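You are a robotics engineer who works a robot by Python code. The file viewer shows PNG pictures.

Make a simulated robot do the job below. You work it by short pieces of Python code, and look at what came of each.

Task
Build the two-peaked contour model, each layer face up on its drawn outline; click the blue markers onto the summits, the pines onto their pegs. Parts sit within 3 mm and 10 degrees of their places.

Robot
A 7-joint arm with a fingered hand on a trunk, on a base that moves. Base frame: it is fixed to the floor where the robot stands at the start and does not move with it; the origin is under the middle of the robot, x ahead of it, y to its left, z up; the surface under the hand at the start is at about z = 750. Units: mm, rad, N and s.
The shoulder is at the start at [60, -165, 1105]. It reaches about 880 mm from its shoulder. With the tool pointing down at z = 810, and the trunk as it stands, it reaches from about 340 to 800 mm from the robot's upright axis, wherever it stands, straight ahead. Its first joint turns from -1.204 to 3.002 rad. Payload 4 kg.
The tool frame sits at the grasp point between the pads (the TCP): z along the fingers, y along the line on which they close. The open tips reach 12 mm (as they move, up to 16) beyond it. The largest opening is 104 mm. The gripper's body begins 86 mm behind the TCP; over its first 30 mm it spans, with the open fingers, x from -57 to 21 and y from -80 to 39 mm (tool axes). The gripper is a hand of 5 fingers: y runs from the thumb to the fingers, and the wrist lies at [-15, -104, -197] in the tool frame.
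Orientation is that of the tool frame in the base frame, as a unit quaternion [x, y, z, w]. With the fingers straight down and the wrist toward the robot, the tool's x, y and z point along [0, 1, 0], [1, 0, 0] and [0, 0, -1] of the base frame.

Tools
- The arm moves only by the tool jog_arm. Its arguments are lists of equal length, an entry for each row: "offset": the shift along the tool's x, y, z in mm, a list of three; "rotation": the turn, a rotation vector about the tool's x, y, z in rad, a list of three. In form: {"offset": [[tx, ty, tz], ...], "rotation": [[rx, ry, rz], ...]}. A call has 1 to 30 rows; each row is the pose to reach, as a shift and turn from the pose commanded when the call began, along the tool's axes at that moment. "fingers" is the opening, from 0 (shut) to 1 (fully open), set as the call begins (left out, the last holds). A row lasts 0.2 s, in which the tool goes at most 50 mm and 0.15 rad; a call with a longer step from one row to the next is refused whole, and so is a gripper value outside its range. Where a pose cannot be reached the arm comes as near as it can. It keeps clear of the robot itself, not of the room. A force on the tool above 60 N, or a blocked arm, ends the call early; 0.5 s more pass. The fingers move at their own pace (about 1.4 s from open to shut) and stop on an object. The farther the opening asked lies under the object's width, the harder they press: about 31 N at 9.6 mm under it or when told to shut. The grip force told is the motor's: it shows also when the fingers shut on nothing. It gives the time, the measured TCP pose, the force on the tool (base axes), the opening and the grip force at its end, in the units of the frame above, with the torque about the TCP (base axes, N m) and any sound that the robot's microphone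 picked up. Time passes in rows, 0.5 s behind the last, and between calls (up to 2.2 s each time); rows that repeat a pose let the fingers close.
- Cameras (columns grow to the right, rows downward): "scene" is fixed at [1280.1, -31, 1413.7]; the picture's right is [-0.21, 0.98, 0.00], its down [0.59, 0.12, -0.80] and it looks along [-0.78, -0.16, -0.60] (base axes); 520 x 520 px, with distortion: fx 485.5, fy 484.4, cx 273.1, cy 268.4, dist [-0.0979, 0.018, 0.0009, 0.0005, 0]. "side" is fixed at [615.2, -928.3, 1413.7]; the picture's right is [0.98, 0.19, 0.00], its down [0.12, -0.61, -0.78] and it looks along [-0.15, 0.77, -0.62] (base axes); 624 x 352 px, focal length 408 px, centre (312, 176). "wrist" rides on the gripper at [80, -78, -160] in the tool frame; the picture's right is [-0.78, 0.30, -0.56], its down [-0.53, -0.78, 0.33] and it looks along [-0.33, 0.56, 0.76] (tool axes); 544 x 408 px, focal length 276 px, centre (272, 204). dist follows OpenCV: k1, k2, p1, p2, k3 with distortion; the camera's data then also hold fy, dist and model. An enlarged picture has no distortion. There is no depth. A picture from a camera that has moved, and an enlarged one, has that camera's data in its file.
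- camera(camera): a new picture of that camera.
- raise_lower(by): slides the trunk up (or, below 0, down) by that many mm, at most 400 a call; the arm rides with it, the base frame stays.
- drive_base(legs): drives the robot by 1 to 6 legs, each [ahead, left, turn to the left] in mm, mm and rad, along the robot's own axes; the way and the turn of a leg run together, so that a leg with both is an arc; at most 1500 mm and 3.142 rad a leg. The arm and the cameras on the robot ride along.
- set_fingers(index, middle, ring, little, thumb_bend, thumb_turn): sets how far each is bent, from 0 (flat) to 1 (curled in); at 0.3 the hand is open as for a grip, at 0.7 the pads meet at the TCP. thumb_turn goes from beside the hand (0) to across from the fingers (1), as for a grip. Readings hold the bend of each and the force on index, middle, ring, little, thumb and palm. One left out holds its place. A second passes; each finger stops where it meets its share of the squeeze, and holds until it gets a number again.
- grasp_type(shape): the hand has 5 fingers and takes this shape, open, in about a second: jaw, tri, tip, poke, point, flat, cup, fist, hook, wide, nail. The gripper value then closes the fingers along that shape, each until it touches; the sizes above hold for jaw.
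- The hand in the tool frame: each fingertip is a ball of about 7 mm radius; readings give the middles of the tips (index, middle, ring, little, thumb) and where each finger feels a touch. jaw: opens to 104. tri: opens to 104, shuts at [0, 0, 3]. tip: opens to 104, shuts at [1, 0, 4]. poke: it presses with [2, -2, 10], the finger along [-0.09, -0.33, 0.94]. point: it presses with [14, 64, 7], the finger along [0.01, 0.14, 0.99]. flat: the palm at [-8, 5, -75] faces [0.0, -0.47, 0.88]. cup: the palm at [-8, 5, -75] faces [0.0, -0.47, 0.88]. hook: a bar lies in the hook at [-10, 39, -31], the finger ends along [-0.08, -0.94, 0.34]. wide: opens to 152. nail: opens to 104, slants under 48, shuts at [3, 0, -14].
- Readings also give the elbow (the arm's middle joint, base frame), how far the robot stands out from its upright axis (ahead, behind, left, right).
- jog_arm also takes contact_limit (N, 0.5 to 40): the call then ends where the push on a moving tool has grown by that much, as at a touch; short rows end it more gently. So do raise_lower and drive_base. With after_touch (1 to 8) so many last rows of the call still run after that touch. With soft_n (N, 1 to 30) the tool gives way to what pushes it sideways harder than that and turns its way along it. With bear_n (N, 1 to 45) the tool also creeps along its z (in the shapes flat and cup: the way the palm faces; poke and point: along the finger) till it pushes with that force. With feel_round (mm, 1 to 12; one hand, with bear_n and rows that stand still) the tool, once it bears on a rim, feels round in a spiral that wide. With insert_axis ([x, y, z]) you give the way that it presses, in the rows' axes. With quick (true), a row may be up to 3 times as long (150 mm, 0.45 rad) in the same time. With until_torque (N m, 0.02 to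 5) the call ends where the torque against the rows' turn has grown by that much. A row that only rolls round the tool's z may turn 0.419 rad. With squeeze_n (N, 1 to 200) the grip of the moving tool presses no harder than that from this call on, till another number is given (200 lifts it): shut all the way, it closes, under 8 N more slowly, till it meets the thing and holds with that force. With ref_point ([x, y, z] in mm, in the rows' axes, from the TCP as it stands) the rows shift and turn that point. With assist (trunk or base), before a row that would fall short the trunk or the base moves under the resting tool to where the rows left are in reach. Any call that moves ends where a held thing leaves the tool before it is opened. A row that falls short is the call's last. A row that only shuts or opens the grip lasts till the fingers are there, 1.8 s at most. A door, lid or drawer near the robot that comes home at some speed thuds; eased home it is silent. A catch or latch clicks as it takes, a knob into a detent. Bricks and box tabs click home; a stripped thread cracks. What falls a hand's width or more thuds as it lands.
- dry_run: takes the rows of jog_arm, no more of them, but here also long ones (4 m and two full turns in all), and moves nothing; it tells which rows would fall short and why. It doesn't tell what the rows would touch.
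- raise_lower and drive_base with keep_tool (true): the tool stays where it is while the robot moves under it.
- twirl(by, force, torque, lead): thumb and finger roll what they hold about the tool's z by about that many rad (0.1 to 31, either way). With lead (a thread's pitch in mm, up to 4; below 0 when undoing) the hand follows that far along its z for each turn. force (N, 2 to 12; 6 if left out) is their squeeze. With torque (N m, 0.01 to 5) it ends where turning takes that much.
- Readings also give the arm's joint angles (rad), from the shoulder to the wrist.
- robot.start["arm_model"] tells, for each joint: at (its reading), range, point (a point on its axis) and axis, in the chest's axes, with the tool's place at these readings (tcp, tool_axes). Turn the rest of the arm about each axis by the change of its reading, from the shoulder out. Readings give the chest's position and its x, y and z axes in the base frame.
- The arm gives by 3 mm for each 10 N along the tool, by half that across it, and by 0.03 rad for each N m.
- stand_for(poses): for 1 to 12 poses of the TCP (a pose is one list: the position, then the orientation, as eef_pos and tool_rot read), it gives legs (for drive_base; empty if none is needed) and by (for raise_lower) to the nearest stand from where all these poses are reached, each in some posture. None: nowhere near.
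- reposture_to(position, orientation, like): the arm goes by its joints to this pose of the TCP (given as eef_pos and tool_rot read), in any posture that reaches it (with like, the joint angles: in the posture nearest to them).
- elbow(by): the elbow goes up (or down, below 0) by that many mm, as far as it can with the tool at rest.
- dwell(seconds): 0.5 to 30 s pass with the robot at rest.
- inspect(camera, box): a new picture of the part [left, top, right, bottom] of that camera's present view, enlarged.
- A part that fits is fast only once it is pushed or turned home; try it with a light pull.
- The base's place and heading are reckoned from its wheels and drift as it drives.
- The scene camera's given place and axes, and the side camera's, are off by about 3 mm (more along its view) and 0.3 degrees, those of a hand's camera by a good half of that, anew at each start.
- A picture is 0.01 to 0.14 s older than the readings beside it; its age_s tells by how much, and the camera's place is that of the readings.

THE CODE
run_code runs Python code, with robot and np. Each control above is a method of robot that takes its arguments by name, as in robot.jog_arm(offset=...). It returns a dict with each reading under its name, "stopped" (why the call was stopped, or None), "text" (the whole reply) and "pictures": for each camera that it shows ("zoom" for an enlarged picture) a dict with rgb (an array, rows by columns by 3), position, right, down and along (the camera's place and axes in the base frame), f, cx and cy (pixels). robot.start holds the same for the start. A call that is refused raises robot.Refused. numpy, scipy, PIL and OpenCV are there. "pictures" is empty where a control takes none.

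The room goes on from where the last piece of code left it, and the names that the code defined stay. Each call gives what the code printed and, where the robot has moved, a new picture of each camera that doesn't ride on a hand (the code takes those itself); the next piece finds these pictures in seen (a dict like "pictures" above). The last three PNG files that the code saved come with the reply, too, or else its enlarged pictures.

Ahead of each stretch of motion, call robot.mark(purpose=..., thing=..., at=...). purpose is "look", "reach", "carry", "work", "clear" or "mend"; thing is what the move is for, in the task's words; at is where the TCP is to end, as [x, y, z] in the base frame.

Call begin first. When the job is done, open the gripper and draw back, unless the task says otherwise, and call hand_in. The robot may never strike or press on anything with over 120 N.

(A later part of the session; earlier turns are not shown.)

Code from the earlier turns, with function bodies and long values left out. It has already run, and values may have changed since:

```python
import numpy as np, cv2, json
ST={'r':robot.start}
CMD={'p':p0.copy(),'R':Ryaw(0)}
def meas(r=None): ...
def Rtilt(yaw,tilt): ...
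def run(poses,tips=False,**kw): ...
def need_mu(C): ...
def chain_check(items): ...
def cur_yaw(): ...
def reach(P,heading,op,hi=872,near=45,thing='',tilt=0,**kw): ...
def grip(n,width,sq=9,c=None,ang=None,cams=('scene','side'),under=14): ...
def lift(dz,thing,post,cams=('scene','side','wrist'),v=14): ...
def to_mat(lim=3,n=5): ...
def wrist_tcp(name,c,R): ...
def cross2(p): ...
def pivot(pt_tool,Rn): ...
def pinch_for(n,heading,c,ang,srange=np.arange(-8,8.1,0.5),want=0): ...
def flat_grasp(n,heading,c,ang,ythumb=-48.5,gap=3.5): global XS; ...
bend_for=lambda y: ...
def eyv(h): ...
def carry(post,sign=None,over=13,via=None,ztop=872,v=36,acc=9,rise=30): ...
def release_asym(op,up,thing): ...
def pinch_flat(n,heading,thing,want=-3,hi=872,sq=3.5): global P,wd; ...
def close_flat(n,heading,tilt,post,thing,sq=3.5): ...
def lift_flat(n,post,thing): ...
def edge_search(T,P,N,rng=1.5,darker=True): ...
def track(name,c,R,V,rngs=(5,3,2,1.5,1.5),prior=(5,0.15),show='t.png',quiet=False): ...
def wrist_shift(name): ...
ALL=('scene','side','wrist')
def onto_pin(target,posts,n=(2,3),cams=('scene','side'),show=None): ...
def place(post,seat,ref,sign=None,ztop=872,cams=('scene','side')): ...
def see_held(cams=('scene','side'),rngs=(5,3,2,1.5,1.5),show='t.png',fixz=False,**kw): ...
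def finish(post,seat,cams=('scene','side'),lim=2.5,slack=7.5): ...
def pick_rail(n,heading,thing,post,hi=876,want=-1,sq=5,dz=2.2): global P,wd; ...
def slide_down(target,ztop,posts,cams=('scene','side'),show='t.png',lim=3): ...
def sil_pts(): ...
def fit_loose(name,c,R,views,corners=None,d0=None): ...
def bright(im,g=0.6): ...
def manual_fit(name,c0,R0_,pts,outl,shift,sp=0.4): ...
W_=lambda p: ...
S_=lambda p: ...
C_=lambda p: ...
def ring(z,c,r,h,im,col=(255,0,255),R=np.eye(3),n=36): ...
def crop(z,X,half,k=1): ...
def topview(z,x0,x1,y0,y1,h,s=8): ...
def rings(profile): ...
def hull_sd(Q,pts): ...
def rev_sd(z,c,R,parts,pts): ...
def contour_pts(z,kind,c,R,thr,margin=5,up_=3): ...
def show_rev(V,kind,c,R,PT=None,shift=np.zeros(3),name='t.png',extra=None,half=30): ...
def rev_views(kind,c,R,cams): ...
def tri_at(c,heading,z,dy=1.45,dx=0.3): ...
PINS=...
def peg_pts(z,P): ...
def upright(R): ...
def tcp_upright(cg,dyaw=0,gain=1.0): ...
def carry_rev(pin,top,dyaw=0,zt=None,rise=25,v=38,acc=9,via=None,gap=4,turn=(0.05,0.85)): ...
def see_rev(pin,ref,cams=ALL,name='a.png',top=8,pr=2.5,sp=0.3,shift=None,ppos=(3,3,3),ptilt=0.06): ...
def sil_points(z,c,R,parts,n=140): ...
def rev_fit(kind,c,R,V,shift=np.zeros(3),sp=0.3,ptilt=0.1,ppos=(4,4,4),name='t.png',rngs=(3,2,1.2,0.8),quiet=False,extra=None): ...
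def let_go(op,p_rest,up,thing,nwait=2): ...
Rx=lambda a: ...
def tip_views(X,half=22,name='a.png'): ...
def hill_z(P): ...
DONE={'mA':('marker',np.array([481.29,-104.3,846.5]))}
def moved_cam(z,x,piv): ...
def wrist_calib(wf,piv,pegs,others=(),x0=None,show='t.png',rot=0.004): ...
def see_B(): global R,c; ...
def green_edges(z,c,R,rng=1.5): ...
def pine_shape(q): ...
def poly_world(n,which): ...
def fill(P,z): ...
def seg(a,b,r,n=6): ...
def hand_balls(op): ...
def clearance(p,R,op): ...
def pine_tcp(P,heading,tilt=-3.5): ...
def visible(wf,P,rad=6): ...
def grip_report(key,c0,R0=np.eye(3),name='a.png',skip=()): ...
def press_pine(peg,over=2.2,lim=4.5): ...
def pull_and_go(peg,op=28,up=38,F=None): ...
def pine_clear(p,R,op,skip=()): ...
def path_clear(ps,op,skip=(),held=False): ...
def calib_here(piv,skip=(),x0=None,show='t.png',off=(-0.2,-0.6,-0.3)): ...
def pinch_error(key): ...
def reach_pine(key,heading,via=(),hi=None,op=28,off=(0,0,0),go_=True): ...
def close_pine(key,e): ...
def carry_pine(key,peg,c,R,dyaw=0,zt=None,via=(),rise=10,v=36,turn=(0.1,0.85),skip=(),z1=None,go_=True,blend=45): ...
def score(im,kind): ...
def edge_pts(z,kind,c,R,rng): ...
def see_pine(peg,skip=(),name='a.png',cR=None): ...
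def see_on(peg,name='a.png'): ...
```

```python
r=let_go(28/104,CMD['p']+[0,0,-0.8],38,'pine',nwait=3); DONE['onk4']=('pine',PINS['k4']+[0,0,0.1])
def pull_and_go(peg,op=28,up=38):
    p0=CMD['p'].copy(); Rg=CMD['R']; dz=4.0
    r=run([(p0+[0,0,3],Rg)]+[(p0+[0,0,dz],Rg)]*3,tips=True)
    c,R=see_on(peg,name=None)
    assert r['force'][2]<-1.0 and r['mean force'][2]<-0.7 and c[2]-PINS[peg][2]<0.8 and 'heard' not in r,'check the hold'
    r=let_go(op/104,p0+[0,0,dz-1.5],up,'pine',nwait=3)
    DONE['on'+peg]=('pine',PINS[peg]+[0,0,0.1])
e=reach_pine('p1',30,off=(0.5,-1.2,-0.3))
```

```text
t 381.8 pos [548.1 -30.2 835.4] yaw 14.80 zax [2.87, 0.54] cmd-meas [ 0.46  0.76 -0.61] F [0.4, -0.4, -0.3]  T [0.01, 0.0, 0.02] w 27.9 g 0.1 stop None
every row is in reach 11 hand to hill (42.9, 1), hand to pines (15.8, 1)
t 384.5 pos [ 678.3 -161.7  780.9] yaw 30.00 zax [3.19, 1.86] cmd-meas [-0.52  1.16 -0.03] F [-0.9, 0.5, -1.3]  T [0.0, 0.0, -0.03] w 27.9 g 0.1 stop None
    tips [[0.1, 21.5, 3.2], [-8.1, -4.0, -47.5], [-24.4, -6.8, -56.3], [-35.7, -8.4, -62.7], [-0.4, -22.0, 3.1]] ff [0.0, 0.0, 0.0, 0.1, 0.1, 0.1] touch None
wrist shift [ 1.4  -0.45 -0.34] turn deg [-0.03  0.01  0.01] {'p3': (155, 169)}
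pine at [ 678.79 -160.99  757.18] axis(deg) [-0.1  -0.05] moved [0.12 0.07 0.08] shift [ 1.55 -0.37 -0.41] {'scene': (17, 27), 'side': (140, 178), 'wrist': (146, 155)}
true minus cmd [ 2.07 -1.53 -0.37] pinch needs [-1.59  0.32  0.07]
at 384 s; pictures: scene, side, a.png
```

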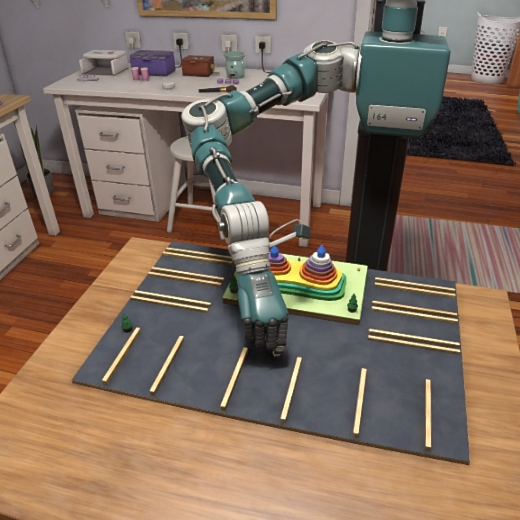

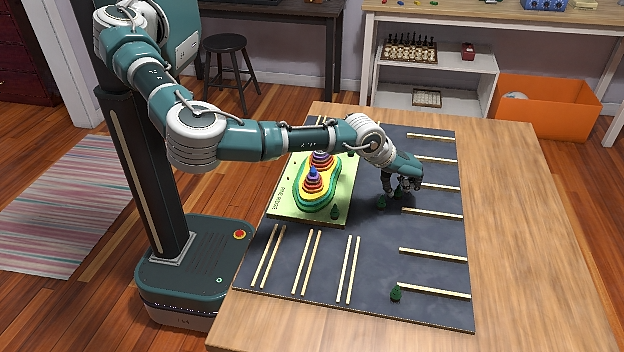

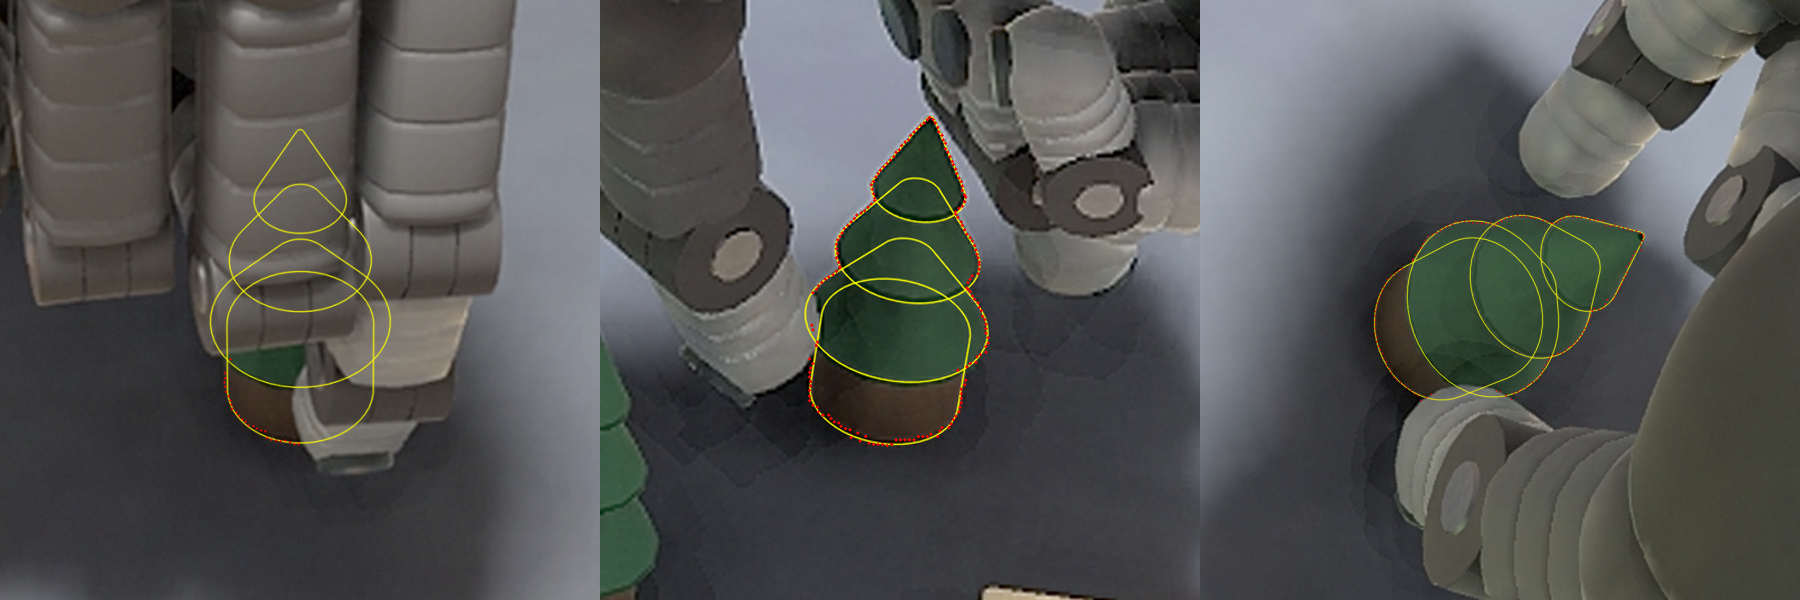

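```python
c,R,ok=close_pine('p1',e*[0.9,0.9,1])
for via,z1 in(([[545,-50,850],[470,-28,842]],835),([[545,-45,852]],835),([[530,-40,855]],840)):
    carry_pine('p1','k3',c,R,via=via,z1=z1,zt=828,go_=False)
```

```text
t 385.9 pos [ 676.8 -161.7  782.6] yaw 30.10 zax [3.13, 1.76] cmd-meas [-0.45  1.45 -1.66] F [-0.6, -0.2, -0.4] [-0.21, -0.14, 0.27] T [0.03, -0.02, -0.03] w 13.2 g 3.8 stop None
    tips [[1.5, 11.3, 3.8], [-8.4, -3.2, -51.0], [-25.3, -7.1, -58.9], [-36.5, -8.5, -65.0], [-0.2, -15.2, 3.5]] ff [3.7, 0.0, 0.0, 0.1, 3.9, 0.1] touch [[1.0, 6.4, 4.5], None, None, None, [1.5, -9.9, 2.8]]
wrist shift [ 2.28 -1.22 -0.7 ] turn deg [-0.03 -0.01  0.02] {'p3': (147, 168)}
pine at [ 677.45 -161.87  757.87] axis(deg) [-1.16 -1.18] moved [-1.21 -0.82  0.77] shift [ 2.54 -1.73 -0.62] {'scene': (33, 43), 'side': (117, 154), 'wrist': (106, 126)}
true minus cmd [ 2.73 -2.67  0.96]
tips in pine [[ 11.26   6.45  20.59]
 [-10.8   -8.31  19.97]]
touch in pine [[7.3, 3.6, 19.7], [-7.1, -4.2, 20.8]]
grip ok True
every row is in reach 15 hand to hill (29.6, 10), hand to pines (23.6, 8), held pine to others 12.6
every row is in reach 15 hand to hill (25.8, 10), hand to pines (22.8, 8), held pine to others 11.2
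every row is in reach 15 hand to hill (27.5, 10), hand to pines (24.4, 0), held pine to others 14.1
at 386 s; pictures: scene, side, a.png
```

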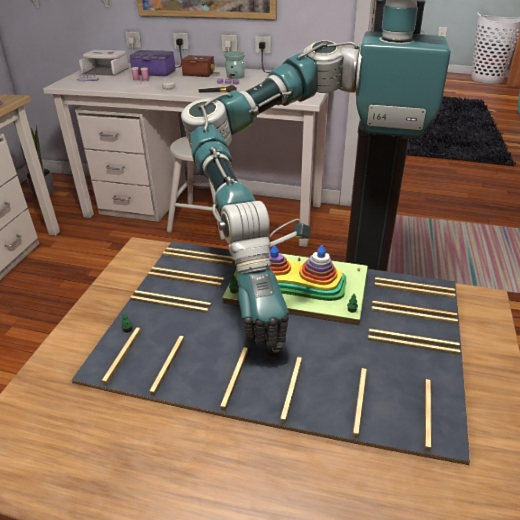

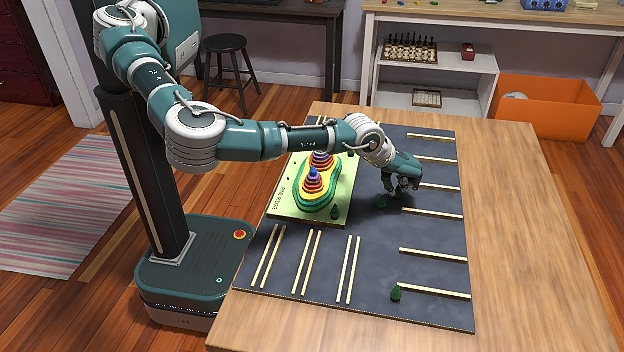

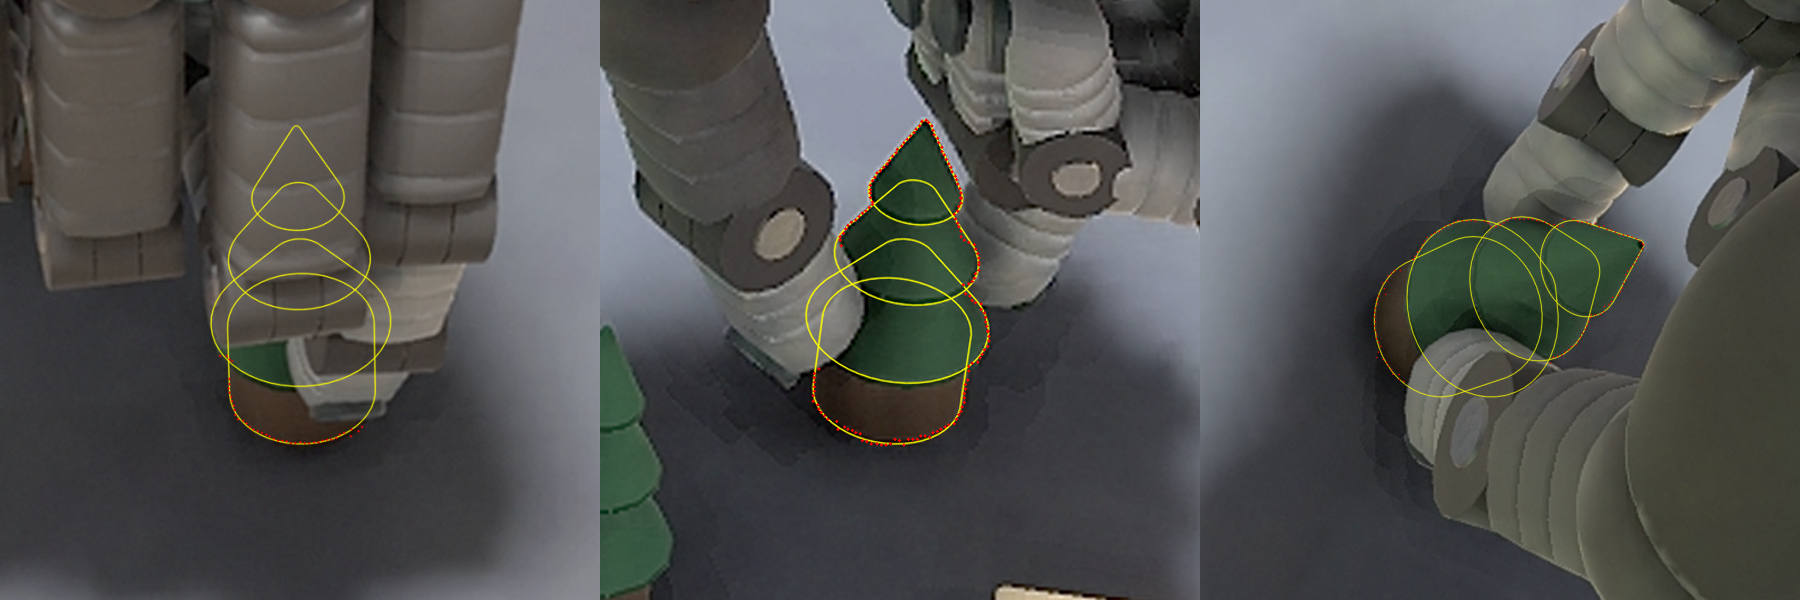

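```python
c,R=carry_pine('p1','k3',c-[2.3,-1.8,0.3],R,via=[[530,-40,857]],z1=840,zt=828)
```

```text
every row is in reach 15 hand to hill (26.8, 10), hand to pines (24.3, 0), held pine to others 15.4
t 389.4 pos [418.1 -24.3 807.7] yaw 30.00 zax [1.78, 0.56] cmd-meas [ 0.9  -0.83  0.14] F [-0.1, 0.2, 0.2]  T [0.01, -0.01, 0.0] w 10.7 g 3.5 stop None
    tips [[1.1, 11.4, 4.2], [-8.1, -3.6, -55.0], [-25.3, -5.6, -64.0], [-36.1, -7.6, -67.8], [0.4, -13.8, 3.2]] ff [3.8, 0.0, 0.0, 0.1, 3.9, 0.1] touch [[0.2, 8.1, 3.5], None, None, None, [-0.2, -8.8, 2.9]]
wrist shift [ 0.98 -1.01  0.57] turn deg [-0.01 -0.    0.01] {'k2': (44, 60)}
pine at [419.16 -26.04 784.41] axis(deg) [1.54 1.16] moved [ 1.83 -0.61 -0.09] shift [ 0.98 -1.01  0.57] {'wrist': (118, 130)}
pine at [419.15 -25.42 784.04] axis(deg) [1.41 1.21] moved [-0.01  0.62 -0.37] shift [ 0.94 -0.37  0.14] {'scene': (68, 78), 'side': (119, 151), 'wrist': (122, 128)}
   base minus peg foot [ 1.82  0.01 11.04] true minus cmd [ 0.04  0.46 -0.  ] in tool [-0.14 -0.81 23.78]
at 389 s; pictures: scene, side, t.png, a.png
```

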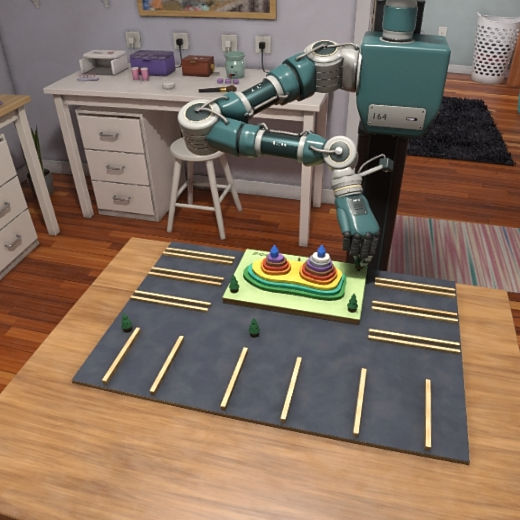

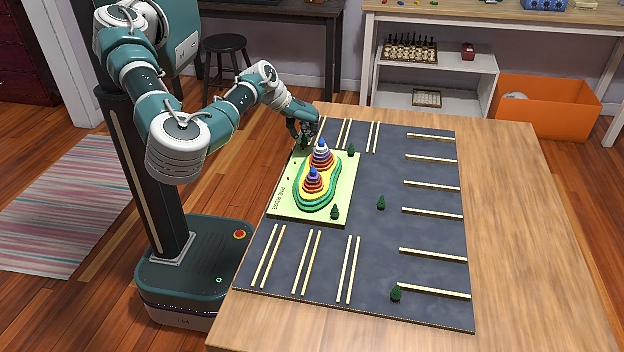

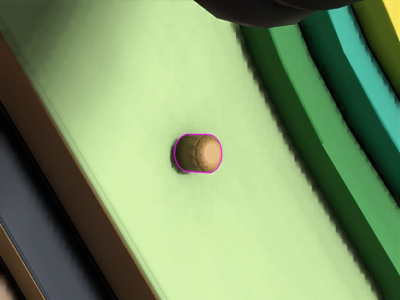

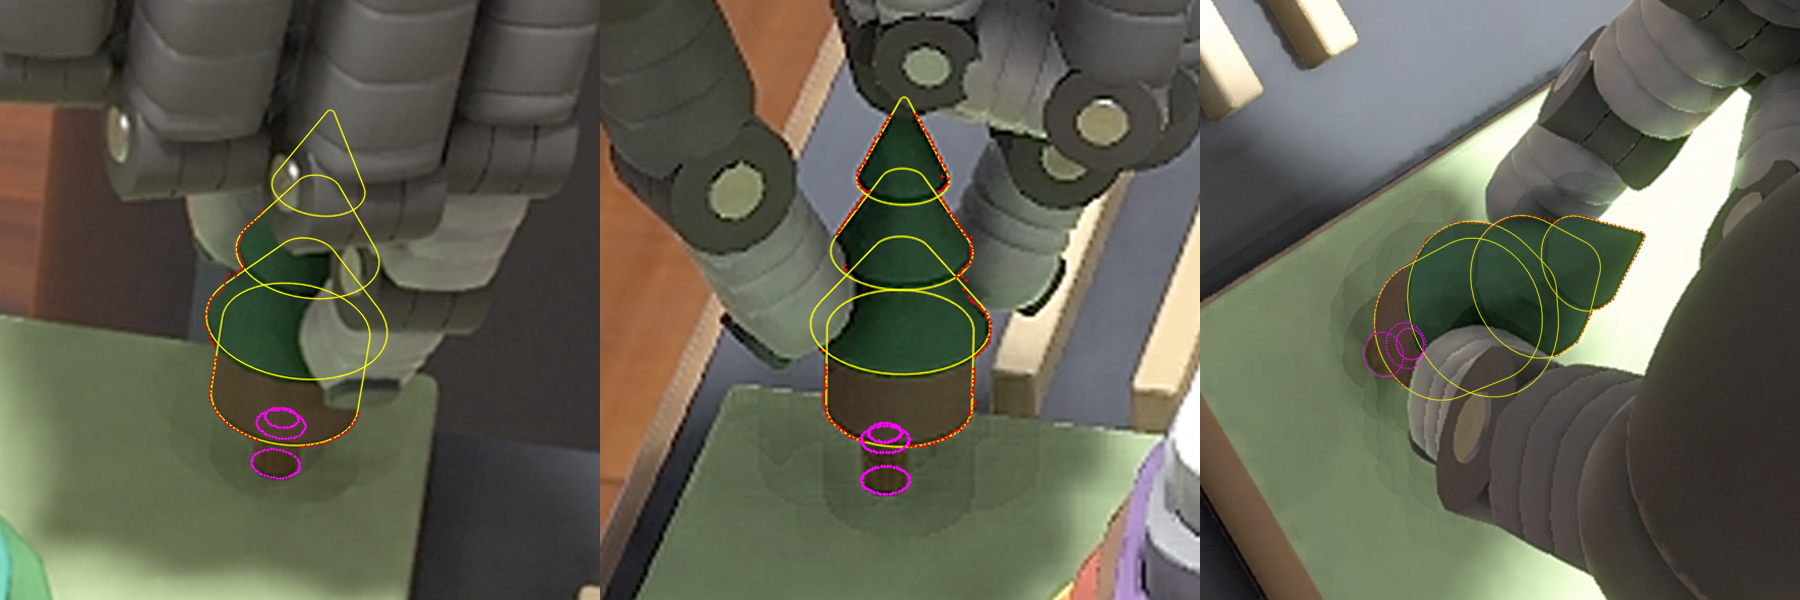

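```python
r=press_pine('k3')
c,R=see_on('k3')
assert r.get('heard')=='snap' and c[2]-PINS['k3'][2]<0.8
pull_and_go('k3')
for via in ([[470,-32,852],[560,-75,850]],[[520,-45,855]]):
    reach_pine('p3',90,via=via,hi=835,go_=False)
```

```text
t 391.6 pos [416.6 -25.  796.4] yaw 30.01 zax [1.94, 0.6] cmd-meas [ 0.58 -0.14 -1.  ] F [-0.7, -0.5, 1.9]  T [0.01, -0.05, -0.01] w 10.5 g 3.7 stop stopped in row 6: the force on the tool changed by as much as was asked; the commanded pose now lies on the row's line, as far along as the tool got
   ** heard snap
    tips [[0.5, 11.0, 3.9], [-8.1, -3.6, -55.0], [-25.3, -5.6, -64.0], [-36.1, -7.6, -67.8], [-0.2, -15.1, 2.9]] ff [4.3, 0.1, 0.1, 0.1, 4.4, 0.1] touch [[0.8, 7.7, 4.2], None, None, None, [0.6, -8.5, 4.0]]
pine at [417.37 -25.53 772.93] axis(deg) [-0.02 -0.09] moved [ 0.04 -0.1  -0.37] shift [ 0.31  0.71 -0.44] {'scene': (79, 88), 'side': (136, 159), 'wrist': (126, 129)}
   base minus peg foot [ 0.04 -0.1  -0.07]
t 392.5 pos [417.9 -25.6 798.1] yaw 30.00 zax [1.78, 0.56] cmd-meas [-0.72  0.46  1.3 ] F [-1.6, -0.2, -5.1] [-1.24, -0.25, -5.24] T [0.02, -0.01, -0.02] w 10.2 g 4.1 stop None
    tips [[0.5, 11.0, 3.9], [-8.1, -3.6, -55.0], [-25.3, -5.6, -64.0], [-36.1, -7.6, -67.8], [0.9, -14.9, 2.6]] ff [3.3, 0.0, 0.1, 0.0, 4.7, 0.1] touch [[0.7, 6.5, 2.8], None, None, None, [1.2, -9.7, 2.0]]
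pine at [417.29 -25.5  772.92] axis(deg) [ 0.2  -0.22] moved [-0.04 -0.07 -0.38] shift [ 0.48 -0.06  0.16] {'scene': (86, 90), 'side': (139, 159), 'wrist': (126, 130)}
   base minus peg foot [-0.04 -0.07 -0.08]
t 394.4 pos [416.3 -26.5 837.9] yaw 30.00 zax [1.78, 0.56] cmd-meas [ 0.88  1.36 -2.  ] F [-0.6, -0.4, 0.6]  T [0.02, 0.0, -0.02] w 26.2 g 0.1 stop None
every row is in reach 14 hand to hill (15.0, 4), hand to pines (15.4, 1)
every row is in reach 14 hand to hill (16.7, 4), hand to pines (14.4, 1)
at 394 s; pictures: scene, side, a.png
```

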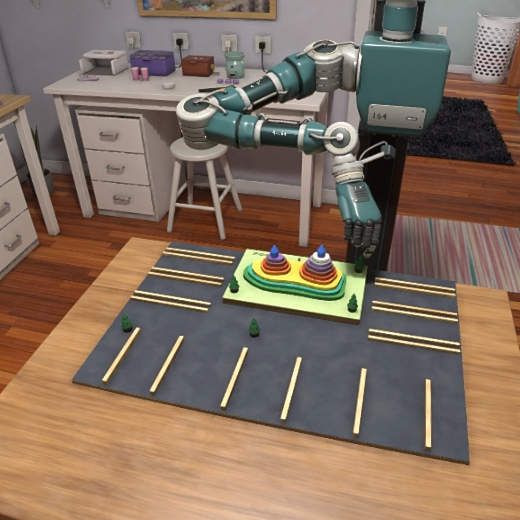

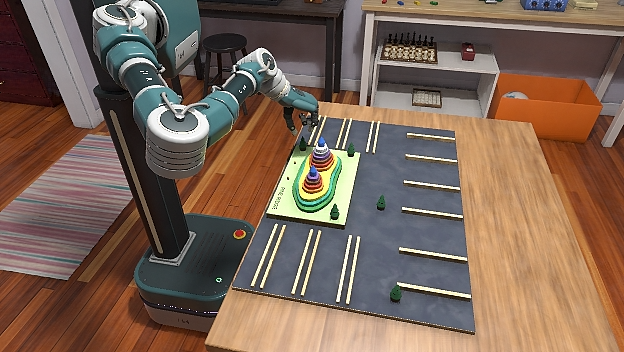

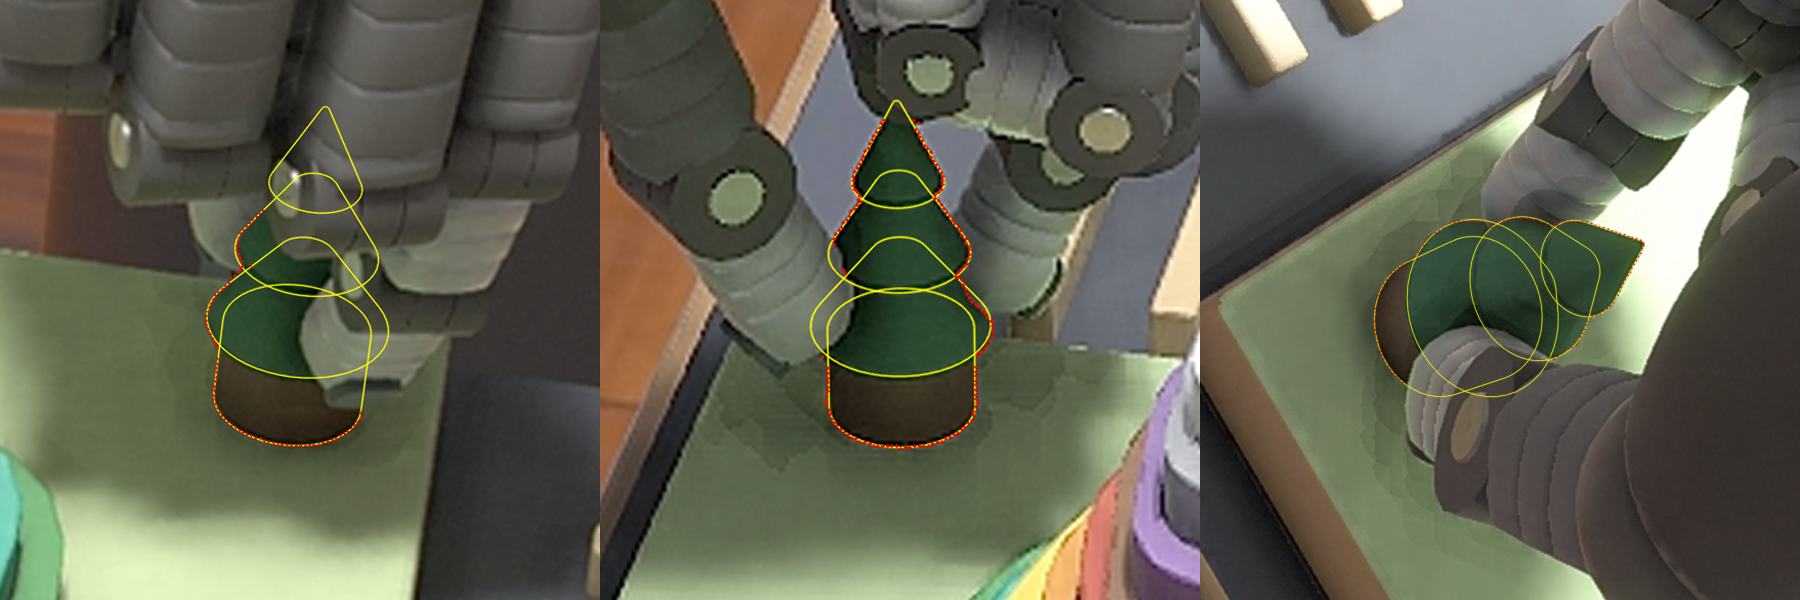

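```python
def pull_and_go(peg,op=28,up=38):
    p0=CMD['p'].copy(); Rg=CMD['R']; dz=float(np.clip(ST['r']['force'][2],1.5,6)/1.8+1.5)
    r=run([(p0+[0,0,dz-0.5],Rg)]+[(p0+[0,0,dz],Rg)]*3,tips=True)
    c,R=see_on(peg,name=None)
    assert r['force'][2]<-0.9 and r['mean force'][2]<-0.6 and c[2]-PINS[peg][2]<0.8 and 'heard' not in r,'check the hold'
    r=let_go(op/104,p0+[0,0,dz-1.3],up,'pine',nwait=3)
    DONE['on'+peg]=('pine',PINS[peg]+[0,0,0.1])
for k in('k1','k2'):
    print(k,{h:(float(clearance(PINS[k]+[0,0,22.5],Rtilt(h,-3.5),24)[0]),pine_clear(PINS[k]+[0,0,22.5],Rtilt(h,-3.5),24)) for h in(80,85,90,95,100,105,110,115)})
e=reach_pine('p3',80,via=[[520,-42,857]],hi=835,off=(1.5,-1,-0.3))
```

```text
k1 {80: (12.0, 91.6), 85: (13.4, 91.6), 90: (12.3, 91.9), 95: (11.6, 92.5), 100: (10.2, 92.3), 105: (8.9, 92.3), 110: (7.6, 91.3), 115: (6.4, 89.8)}
k2 {80: (5.6, 27.0), 85: (6.6, 27.2), 90: (7.2, 27.7), 95: (7.4, 28.5), 100: (8.3, 29.4), 105: (8.5, 29.6), 110: (7.5, 29.8), 115: (6.6, 28.0)}
every row is in reach 14 hand to hill (19.2, 4), hand to pines (14.1, 1)
t 397.5 pos [ 640.5 -205.3  782.2] yaw 80.13 zax [0.53, 3.52] cmd-meas [ 0.17 -0.26 -1.33] F [-0.3, -0.4, -0.3]  T [0.01, -0.03, -0.03] w 26.2 g 0.0 stop None
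    tips [[0.9, 21.1, 3.9], [-9.9, -4.0, -48.0], [-23.2, -7.3, -55.9], [-36.1, -8.6, -61.9], [0.2, -22.2, 2.8]] ff [0.0, 0.1, 0.0, 0.0, 0.0, 0.0] touch None
wrist shift [ 1.96 -0.89 -0.36] turn deg [-0.03  0.01 -0.06] {'onk5': (158, 159), 'onk4': (178, 205)}
pine at [ 641.88 -205.78  757.16] axis(deg) [ 0.09 -0.17] moved [-0.01  0.05  0.06] shift [ 2.52 -0.57 -0.16] {'scene': (36, 73), 'side': (54, 70), 'wrist': (145, 164)}
true minus cmd [ 2.07 -0.47  1.07] pinch needs [-0.56 -0.54 -1.37]
at 398 s; pictures: scene, side, a.png
```

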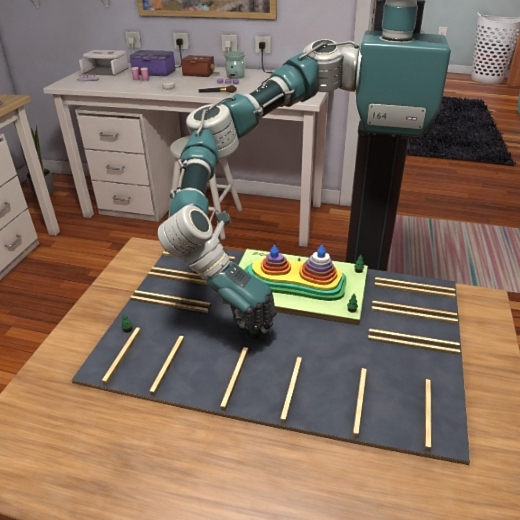

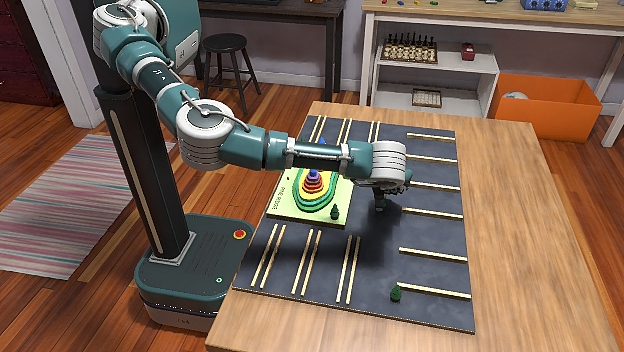

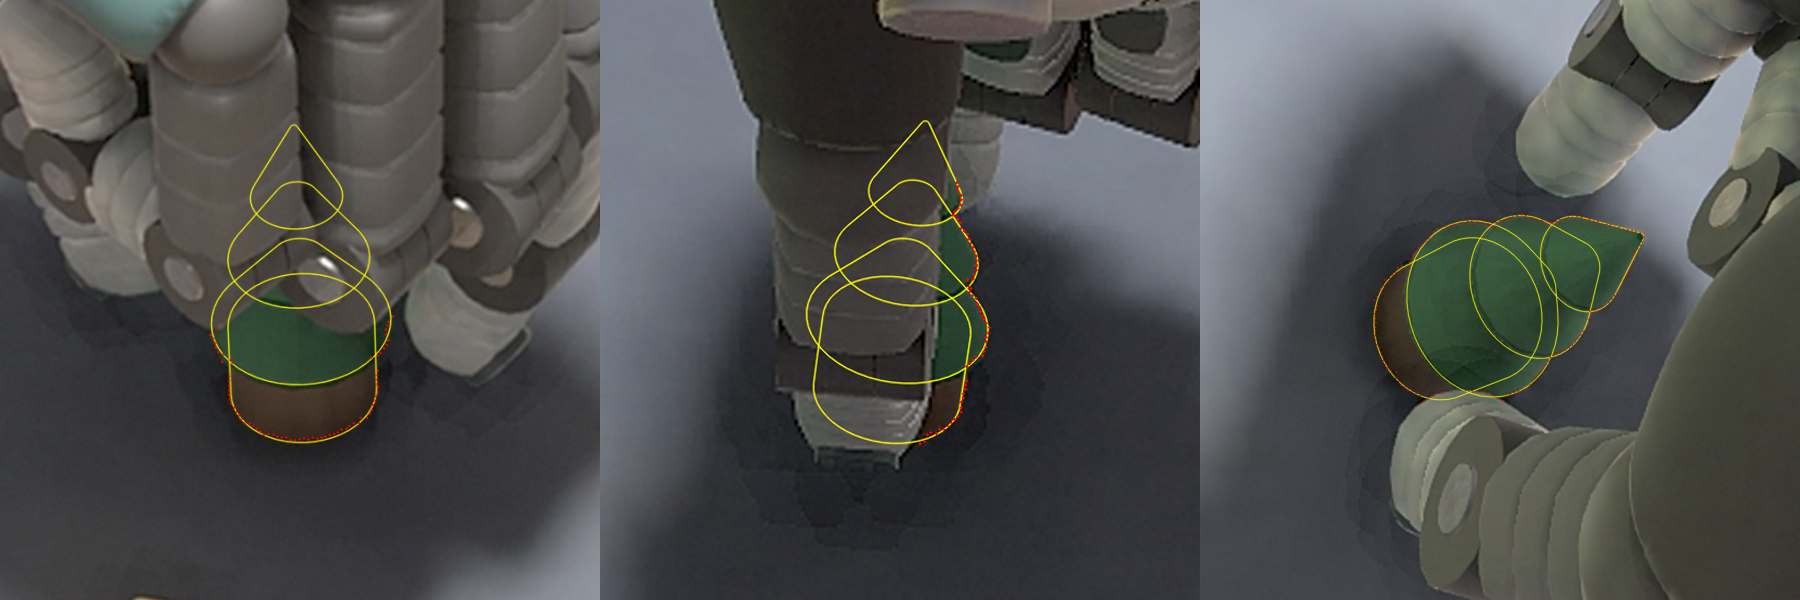

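```python
c,R,ok=close_pine('p3',e*[0.6,0.9,0.85])
for via,z1,zt in(([[520,-160,890],[440,-140,885]],850,850),([[485,-160,892]],860,860),([[490,-162,892],[410,-135,875]],855,835)):
    carry_pine('p3','k2',c,R,dyaw=20,via=via,z1=z1,zt=zt,go_=False,rise=30)
```

```text
t 399.0 pos [ 640.7 -206.8  781.9] yaw 80.13 zax [0.65, 3.51] cmd-meas [-0.36  0.76 -2.2 ] F [0.1, 0.1, 1.2] [0.16, 0.18, 0.75] T [0.0, 0.01, 0.0] w 6.0 g 3.6 stop None
    tips [[1.2, 11.3, 5.3], [-8.7, -4.0, -53.2], [-25.2, -7.1, -60.8], [-35.9, -7.7, -65.9], [-0.2, -14.7, 3.6]] ff [6.0, 0.0, 0.0, 0.1, 5.1, 0.1] touch [[0.9, 7.0, 4.9], None, None, None, [0.3, -9.6, 4.0]]
wrist shift [ 1.6  -0.05 -0.89] turn deg [-0.05  0.    0.03] {'onk5': (160, 160), 'onk4': (178, 207)}
pine at [ 641.82 -207.23  757.3 ] axis(deg) [-0.13 -0.5 ] moved [-0.08 -1.4   0.2 ] shift [ 2.22 -0.05 -0.7 ] {'scene': (44, 64), 'side': (64, 80), 'wrist': (117, 129)}
true minus cmd [ 1.96 -0.8   1.31]
tips in pine [[  1.34  12.19  19.02]
 [ -1.75 -13.72  19.33]]
touch in pine [[0.9, 7.9, 19.2], [-1.4, -8.6, 19.2]]
grip ok True
every row is in reach 15 hand to hill (15.1, 14), hand to pines (33.5, 14), held pine to others 10.2
every row is in reach 15 hand to hill (15.1, 14), hand to pines (33.5, 14), held pine to others 10.2
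every row is in reach 15 hand to hill (15.1, 14), hand to pines (33.5, 14), held pine to others 10.2
at 399 s; pictures: scene, side, a.png
```

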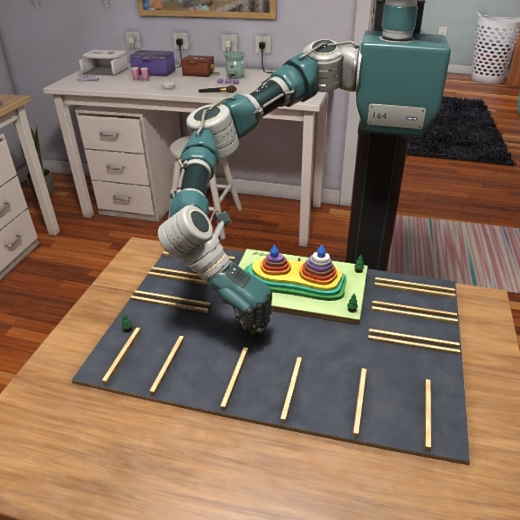

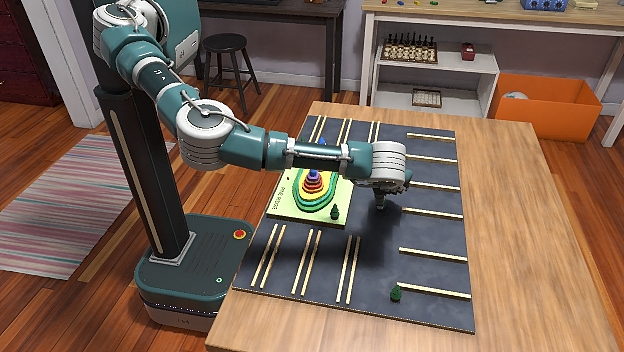

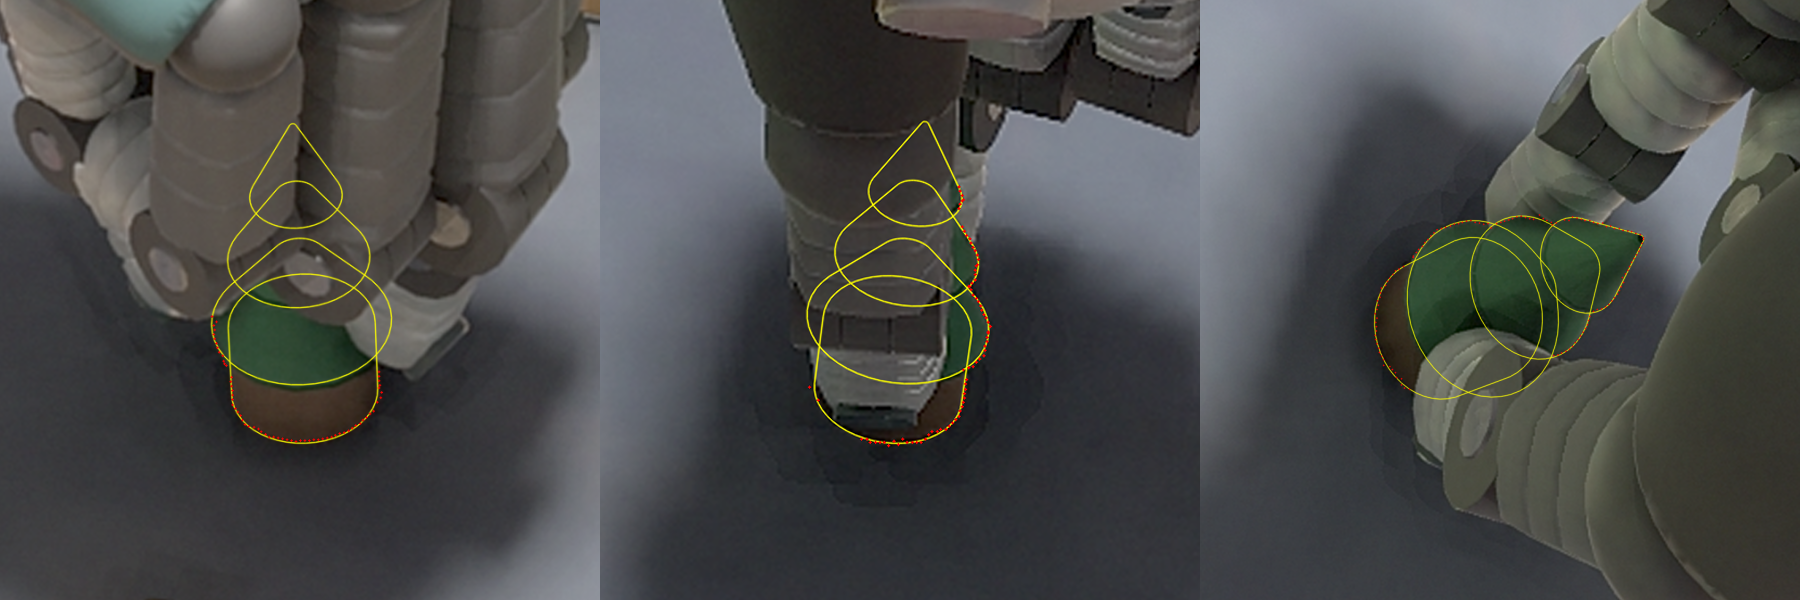

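```python
_pc=path_clear
def path_clear(ps,op,skip=(),held=False):
    al=[(CMD['p'],CMD['R'])]+list(ps); fine=[]
    for (p,R),(q,S) in zip(al[:-1],al[1:]): fine+=[(p+(q-p)*t,S) for t in(0.33,0.66,1)]
    return _pc(fine,op,skip,held)
cc=c-[2,-0.7,0.8]
ps=carry_pine('p3','k2',cc,R,dyaw=20,via=[[475,-160,892]],z1=858,zt=858,go_=False,rise=30)
print(np.round([p for p,_ in ps]))
assert min(float(clearance(p,R_,13)[0]) for p,R_ in ps)>10
c,R=carry_pine('p3','k2',cc,R,dyaw=20,via=[[475,-160,892]],z1=858,zt=858,rise=30)
```

```text
every row is in reach 15 hand to hill (13.4, 44), hand to pines (33.7, 44), held pine to others 10.2
[[ 639. -206.  783.]
 [ 635. -205.  794.]
 [ 628. -203.  812.]
 [ 619. -200.  837.]
 [ 596. -194.  860.]
 [ 564. -185.  870.]
 [ 531. -176.  878.]
 [ 498. -165.  885.]
 [ 467. -148.  884.]
 [ 442. -126.  875.]
 [ 420. -103.  863.]
 [ 410.  -92.  842.]
 [ 410.  -92.  823.]
 [ 410.  -92.  812.]
 [ 410.  -92.  808.]]
every row is in reach 15 hand to hill (13.4, 44), hand to pines (33.7, 44), held pine to others 10.2
t 402.4 pos [410.2 -92.1 809.4] yaw 99.88 zax [-0.25, 2.85] cmd-meas [-0.1  -0.16 -1.7 ] F [0.8, 0.2, 0.1]  T [0.0, -0.02, -0.02] w 6.1 g 4.4 stop None
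    tips [[1.2, 11.3, 5.3], [-8.8, -3.1, -55.4], [-25.1, -6.5, -62.4], [-36.8, -6.5, -67.2], [-0.2, -14.7, 3.6]] ff [5.7, 0.1, 0.0, 0.0, 5.4, 0.0] touch [[0.9, 5.9, 3.3], None, None, None, [-0.5, -10.5, 4.2]]
wrist shift [ 2.92 -0.1   1.14] turn deg [-0.01 -0.    0.02] {'k1': (35, 60)}
pine at [411.01 -93.62 785.16] axis(deg) [0.29 0.88] moved [ 1.21 -0.52  0.66] shift [ 2.92 -0.1   1.14] {'wrist': (98, 112)}
pine at [411.28 -93.7  784.24] axis(deg) [0.33 0.9 ] moved [ 0.27 -0.08 -0.92] shift [ 3.12 -0.32  0.46] {'scene': (32, 55), 'side': (64, 77), 'wrist': (98, 112)}
   base minus peg foot [ 1.48 -0.6  11.24] true minus cmd [ 3.22 -0.16  2.16] in tool [-0.92 -2.84 23.34]
at 402 s; pictures: scene, side, t.png, a.png
```

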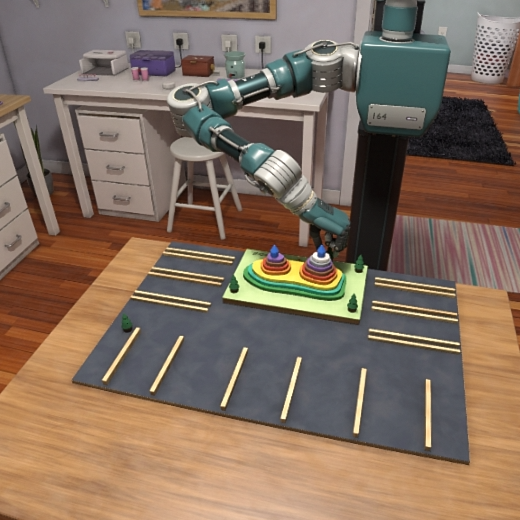

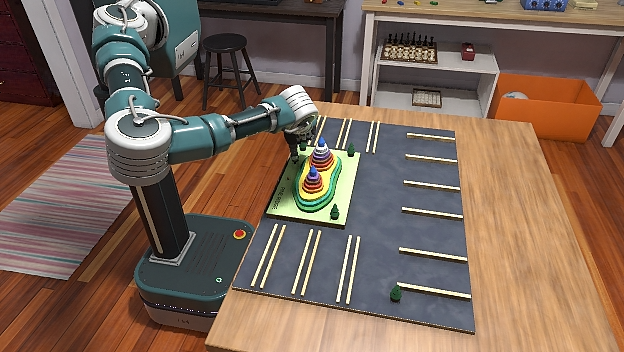

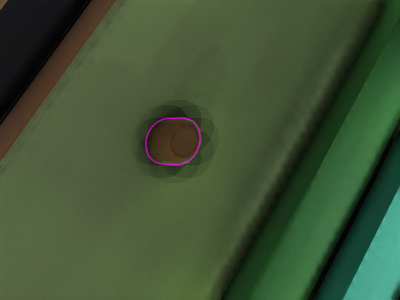

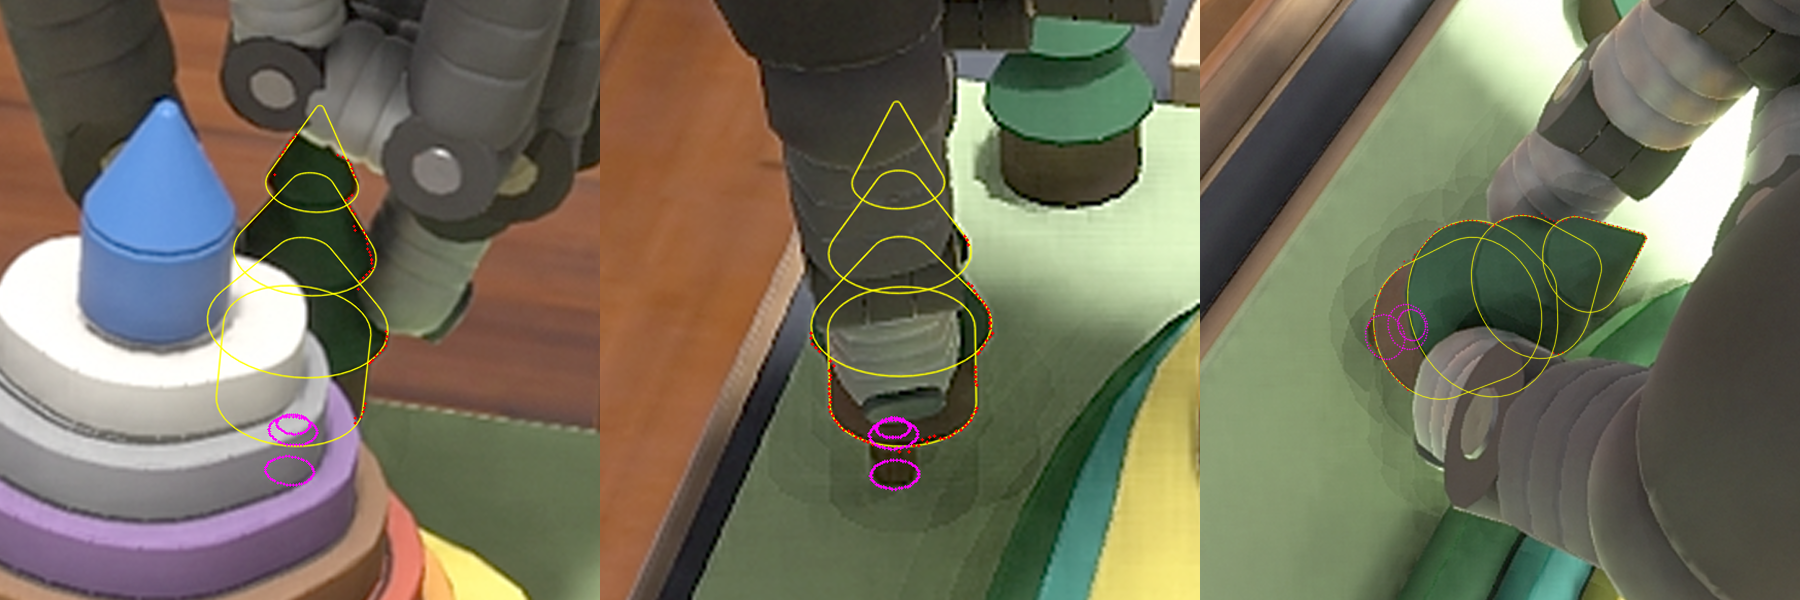

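```python
r=press_pine('k2')
c,R=see_on('k2')
assert r.get('heard')=='snap' and c[2]-PINS['k2'][2]<0.9
pull_and_go('k2',up=42)
for h in (30,45,135):
  for via in ([[412,-150,870],[470,-290,865]],[[420,-160,885],[560,-340,860]]):
    try: reach_pine('p5',h,via=via,hi=830,go_=False)
    except AssertionError: pass
```

```text
t 404.4 pos [408.6 -91.5 797.9] yaw 99.99 zax [-0.37, 2.96] cmd-meas [ 0.02 -0.16 -1.  ] F [-0.2, -0.1, 2.4]  T [-0.01, 0.0, -0.03] w 6.1 g 3.7 stop stopped in row 6: the force on the tool changed by as much as was asked; the commanded pose now lies on the row's line, as far along as the tool got
   ** heard snap
    tips [[0.2, 9.4, 4.4], [-8.8, -3.1, -55.4], [-25.1, -6.5, -62.4], [-36.8, -6.5, -67.2], [-0.2, -14.7, 3.6]] ff [6.1, 0.0, 0.0, 0.1, 5.6, 0.0] touch [[0.2, 5.9, 4.4], None, None, None, [0.0, -9.9, 4.4]]
pine at [409.64 -92.52 772.83] axis(deg) [0.33 0.04] moved [-0.16  0.58 -0.47] shift [ 1.49  0.86 -0.28] {'scene': (29, 44), 'side': (66, 79), 'wrist': (97, 110)}
   base minus peg foot [-0.16  0.58 -0.17]
t 405.3 pos [407.8 -92.  797.6] yaw 99.99 zax [-0.37, 2.96] cmd-meas [0.82 0.34 2.13] F [0.1, 1.3, -3.2] [0.01, 2.26, -2.59] T [0.06, 0.01, 0.03] w 5.4 g 4.1 stop None
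    tips [[1.1, 11.1, 4.8], [-8.8, -3.1, -55.4], [-25.1, -6.5, -62.4], [-36.8, -6.5, -67.2], [-0.2, -14.7, 3.6]] ff [6.3, 0.0, 0.0, 0.0, 4.7, 0.0] touch [[1.5, 6.8, 3.6], None, None, None, [0.5, -10.1, 2.7]]
pine at [409.66 -92.65 772.9 ] axis(deg) [0.54 0.14] moved [-0.14  0.45 -0.4 ] shift [ 1.05 -0.32  0.57] {'scene': (25, 50), 'side': (62, 72), 'wrist': (107, 118)}
   base minus peg foot [-0.14  0.45 -0.1 ]
t 407.2 pos [407.6 -92.  841.8] yaw 99.88 zax [-0.25, 2.85] cmd-meas [ 1.02  0.34 -1.37] F [0.0, -1.1, -0.6]  T [-0.02, 0.0, 0.0] w 25.5 g 0.0 stop None
every row is in reach 18 hand to hill (18.9, 18), hand to pines (20.1, 0)
every row is in reach 18 hand to hill (7.7, 19), hand to pines (20.1, 0)
would fall short: row 15, 16, 17, 18 (row 15: the arm is stretched; short by 17.0 mm and 0.017 rad; no clear posture reaches the last pose from here; it does with the base 100.0 mm ahead and 0.0 to the left; it does with the tool turned by [-0.367, -0.367, -0.035] rad about the base axes; with assist the robot looks for a place from which the rows are in reach) 18 hand to hill (20.1, 18), hand to pines (20.1, 0)
would fall short: row 15, 16, 17, 18 (row 15: the arm is stretched; short by 18.0 mm and 0.017 rad; no clear posture reaches the last pose from here; it does with the base 100.0 mm ahead and 0.0 to the left; it does with the tool turned by [-0.367, -0.367, -0.035] rad about the base axes; with assist the robot looks for a place from which the rows are in reach) 18 hand to hill (7.6, 19), hand to pines (20.1, 0)
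would fall short: row 12, 13, 14, 15, 16, 17, 18 (row 12: joint 6 at its end (1 is at the shoulder); short by 39.0 mm and 0.052 rad; no clear posture reaches the last pose from here; it does with the base 141.0 mm ahead and -141.0 to the left and the trunk moved by -150.0; with assist the robot looks for a place from which the rows are in reach) 18 hand to hill (25.0, 4), hand to pines (20.1, 0)
would fall short: row 11, 12, 13, 14, 15, 16, 17, 18 (row 11: joint 6 at its end (1 is at the shoulder); short by 6.0 mm and 0.017 rad; no clear posture reaches the last pose from here; it does with the base 141.0 mm ahead and -141.0 to the left and the trunk moved by -150.0; with assist the robot looks for a place from which the rows are in reach) 18 hand to hill (11.1, 19), hand to pines (20.1, 0)
at 407 s; pictures: scene, side, a.png
```

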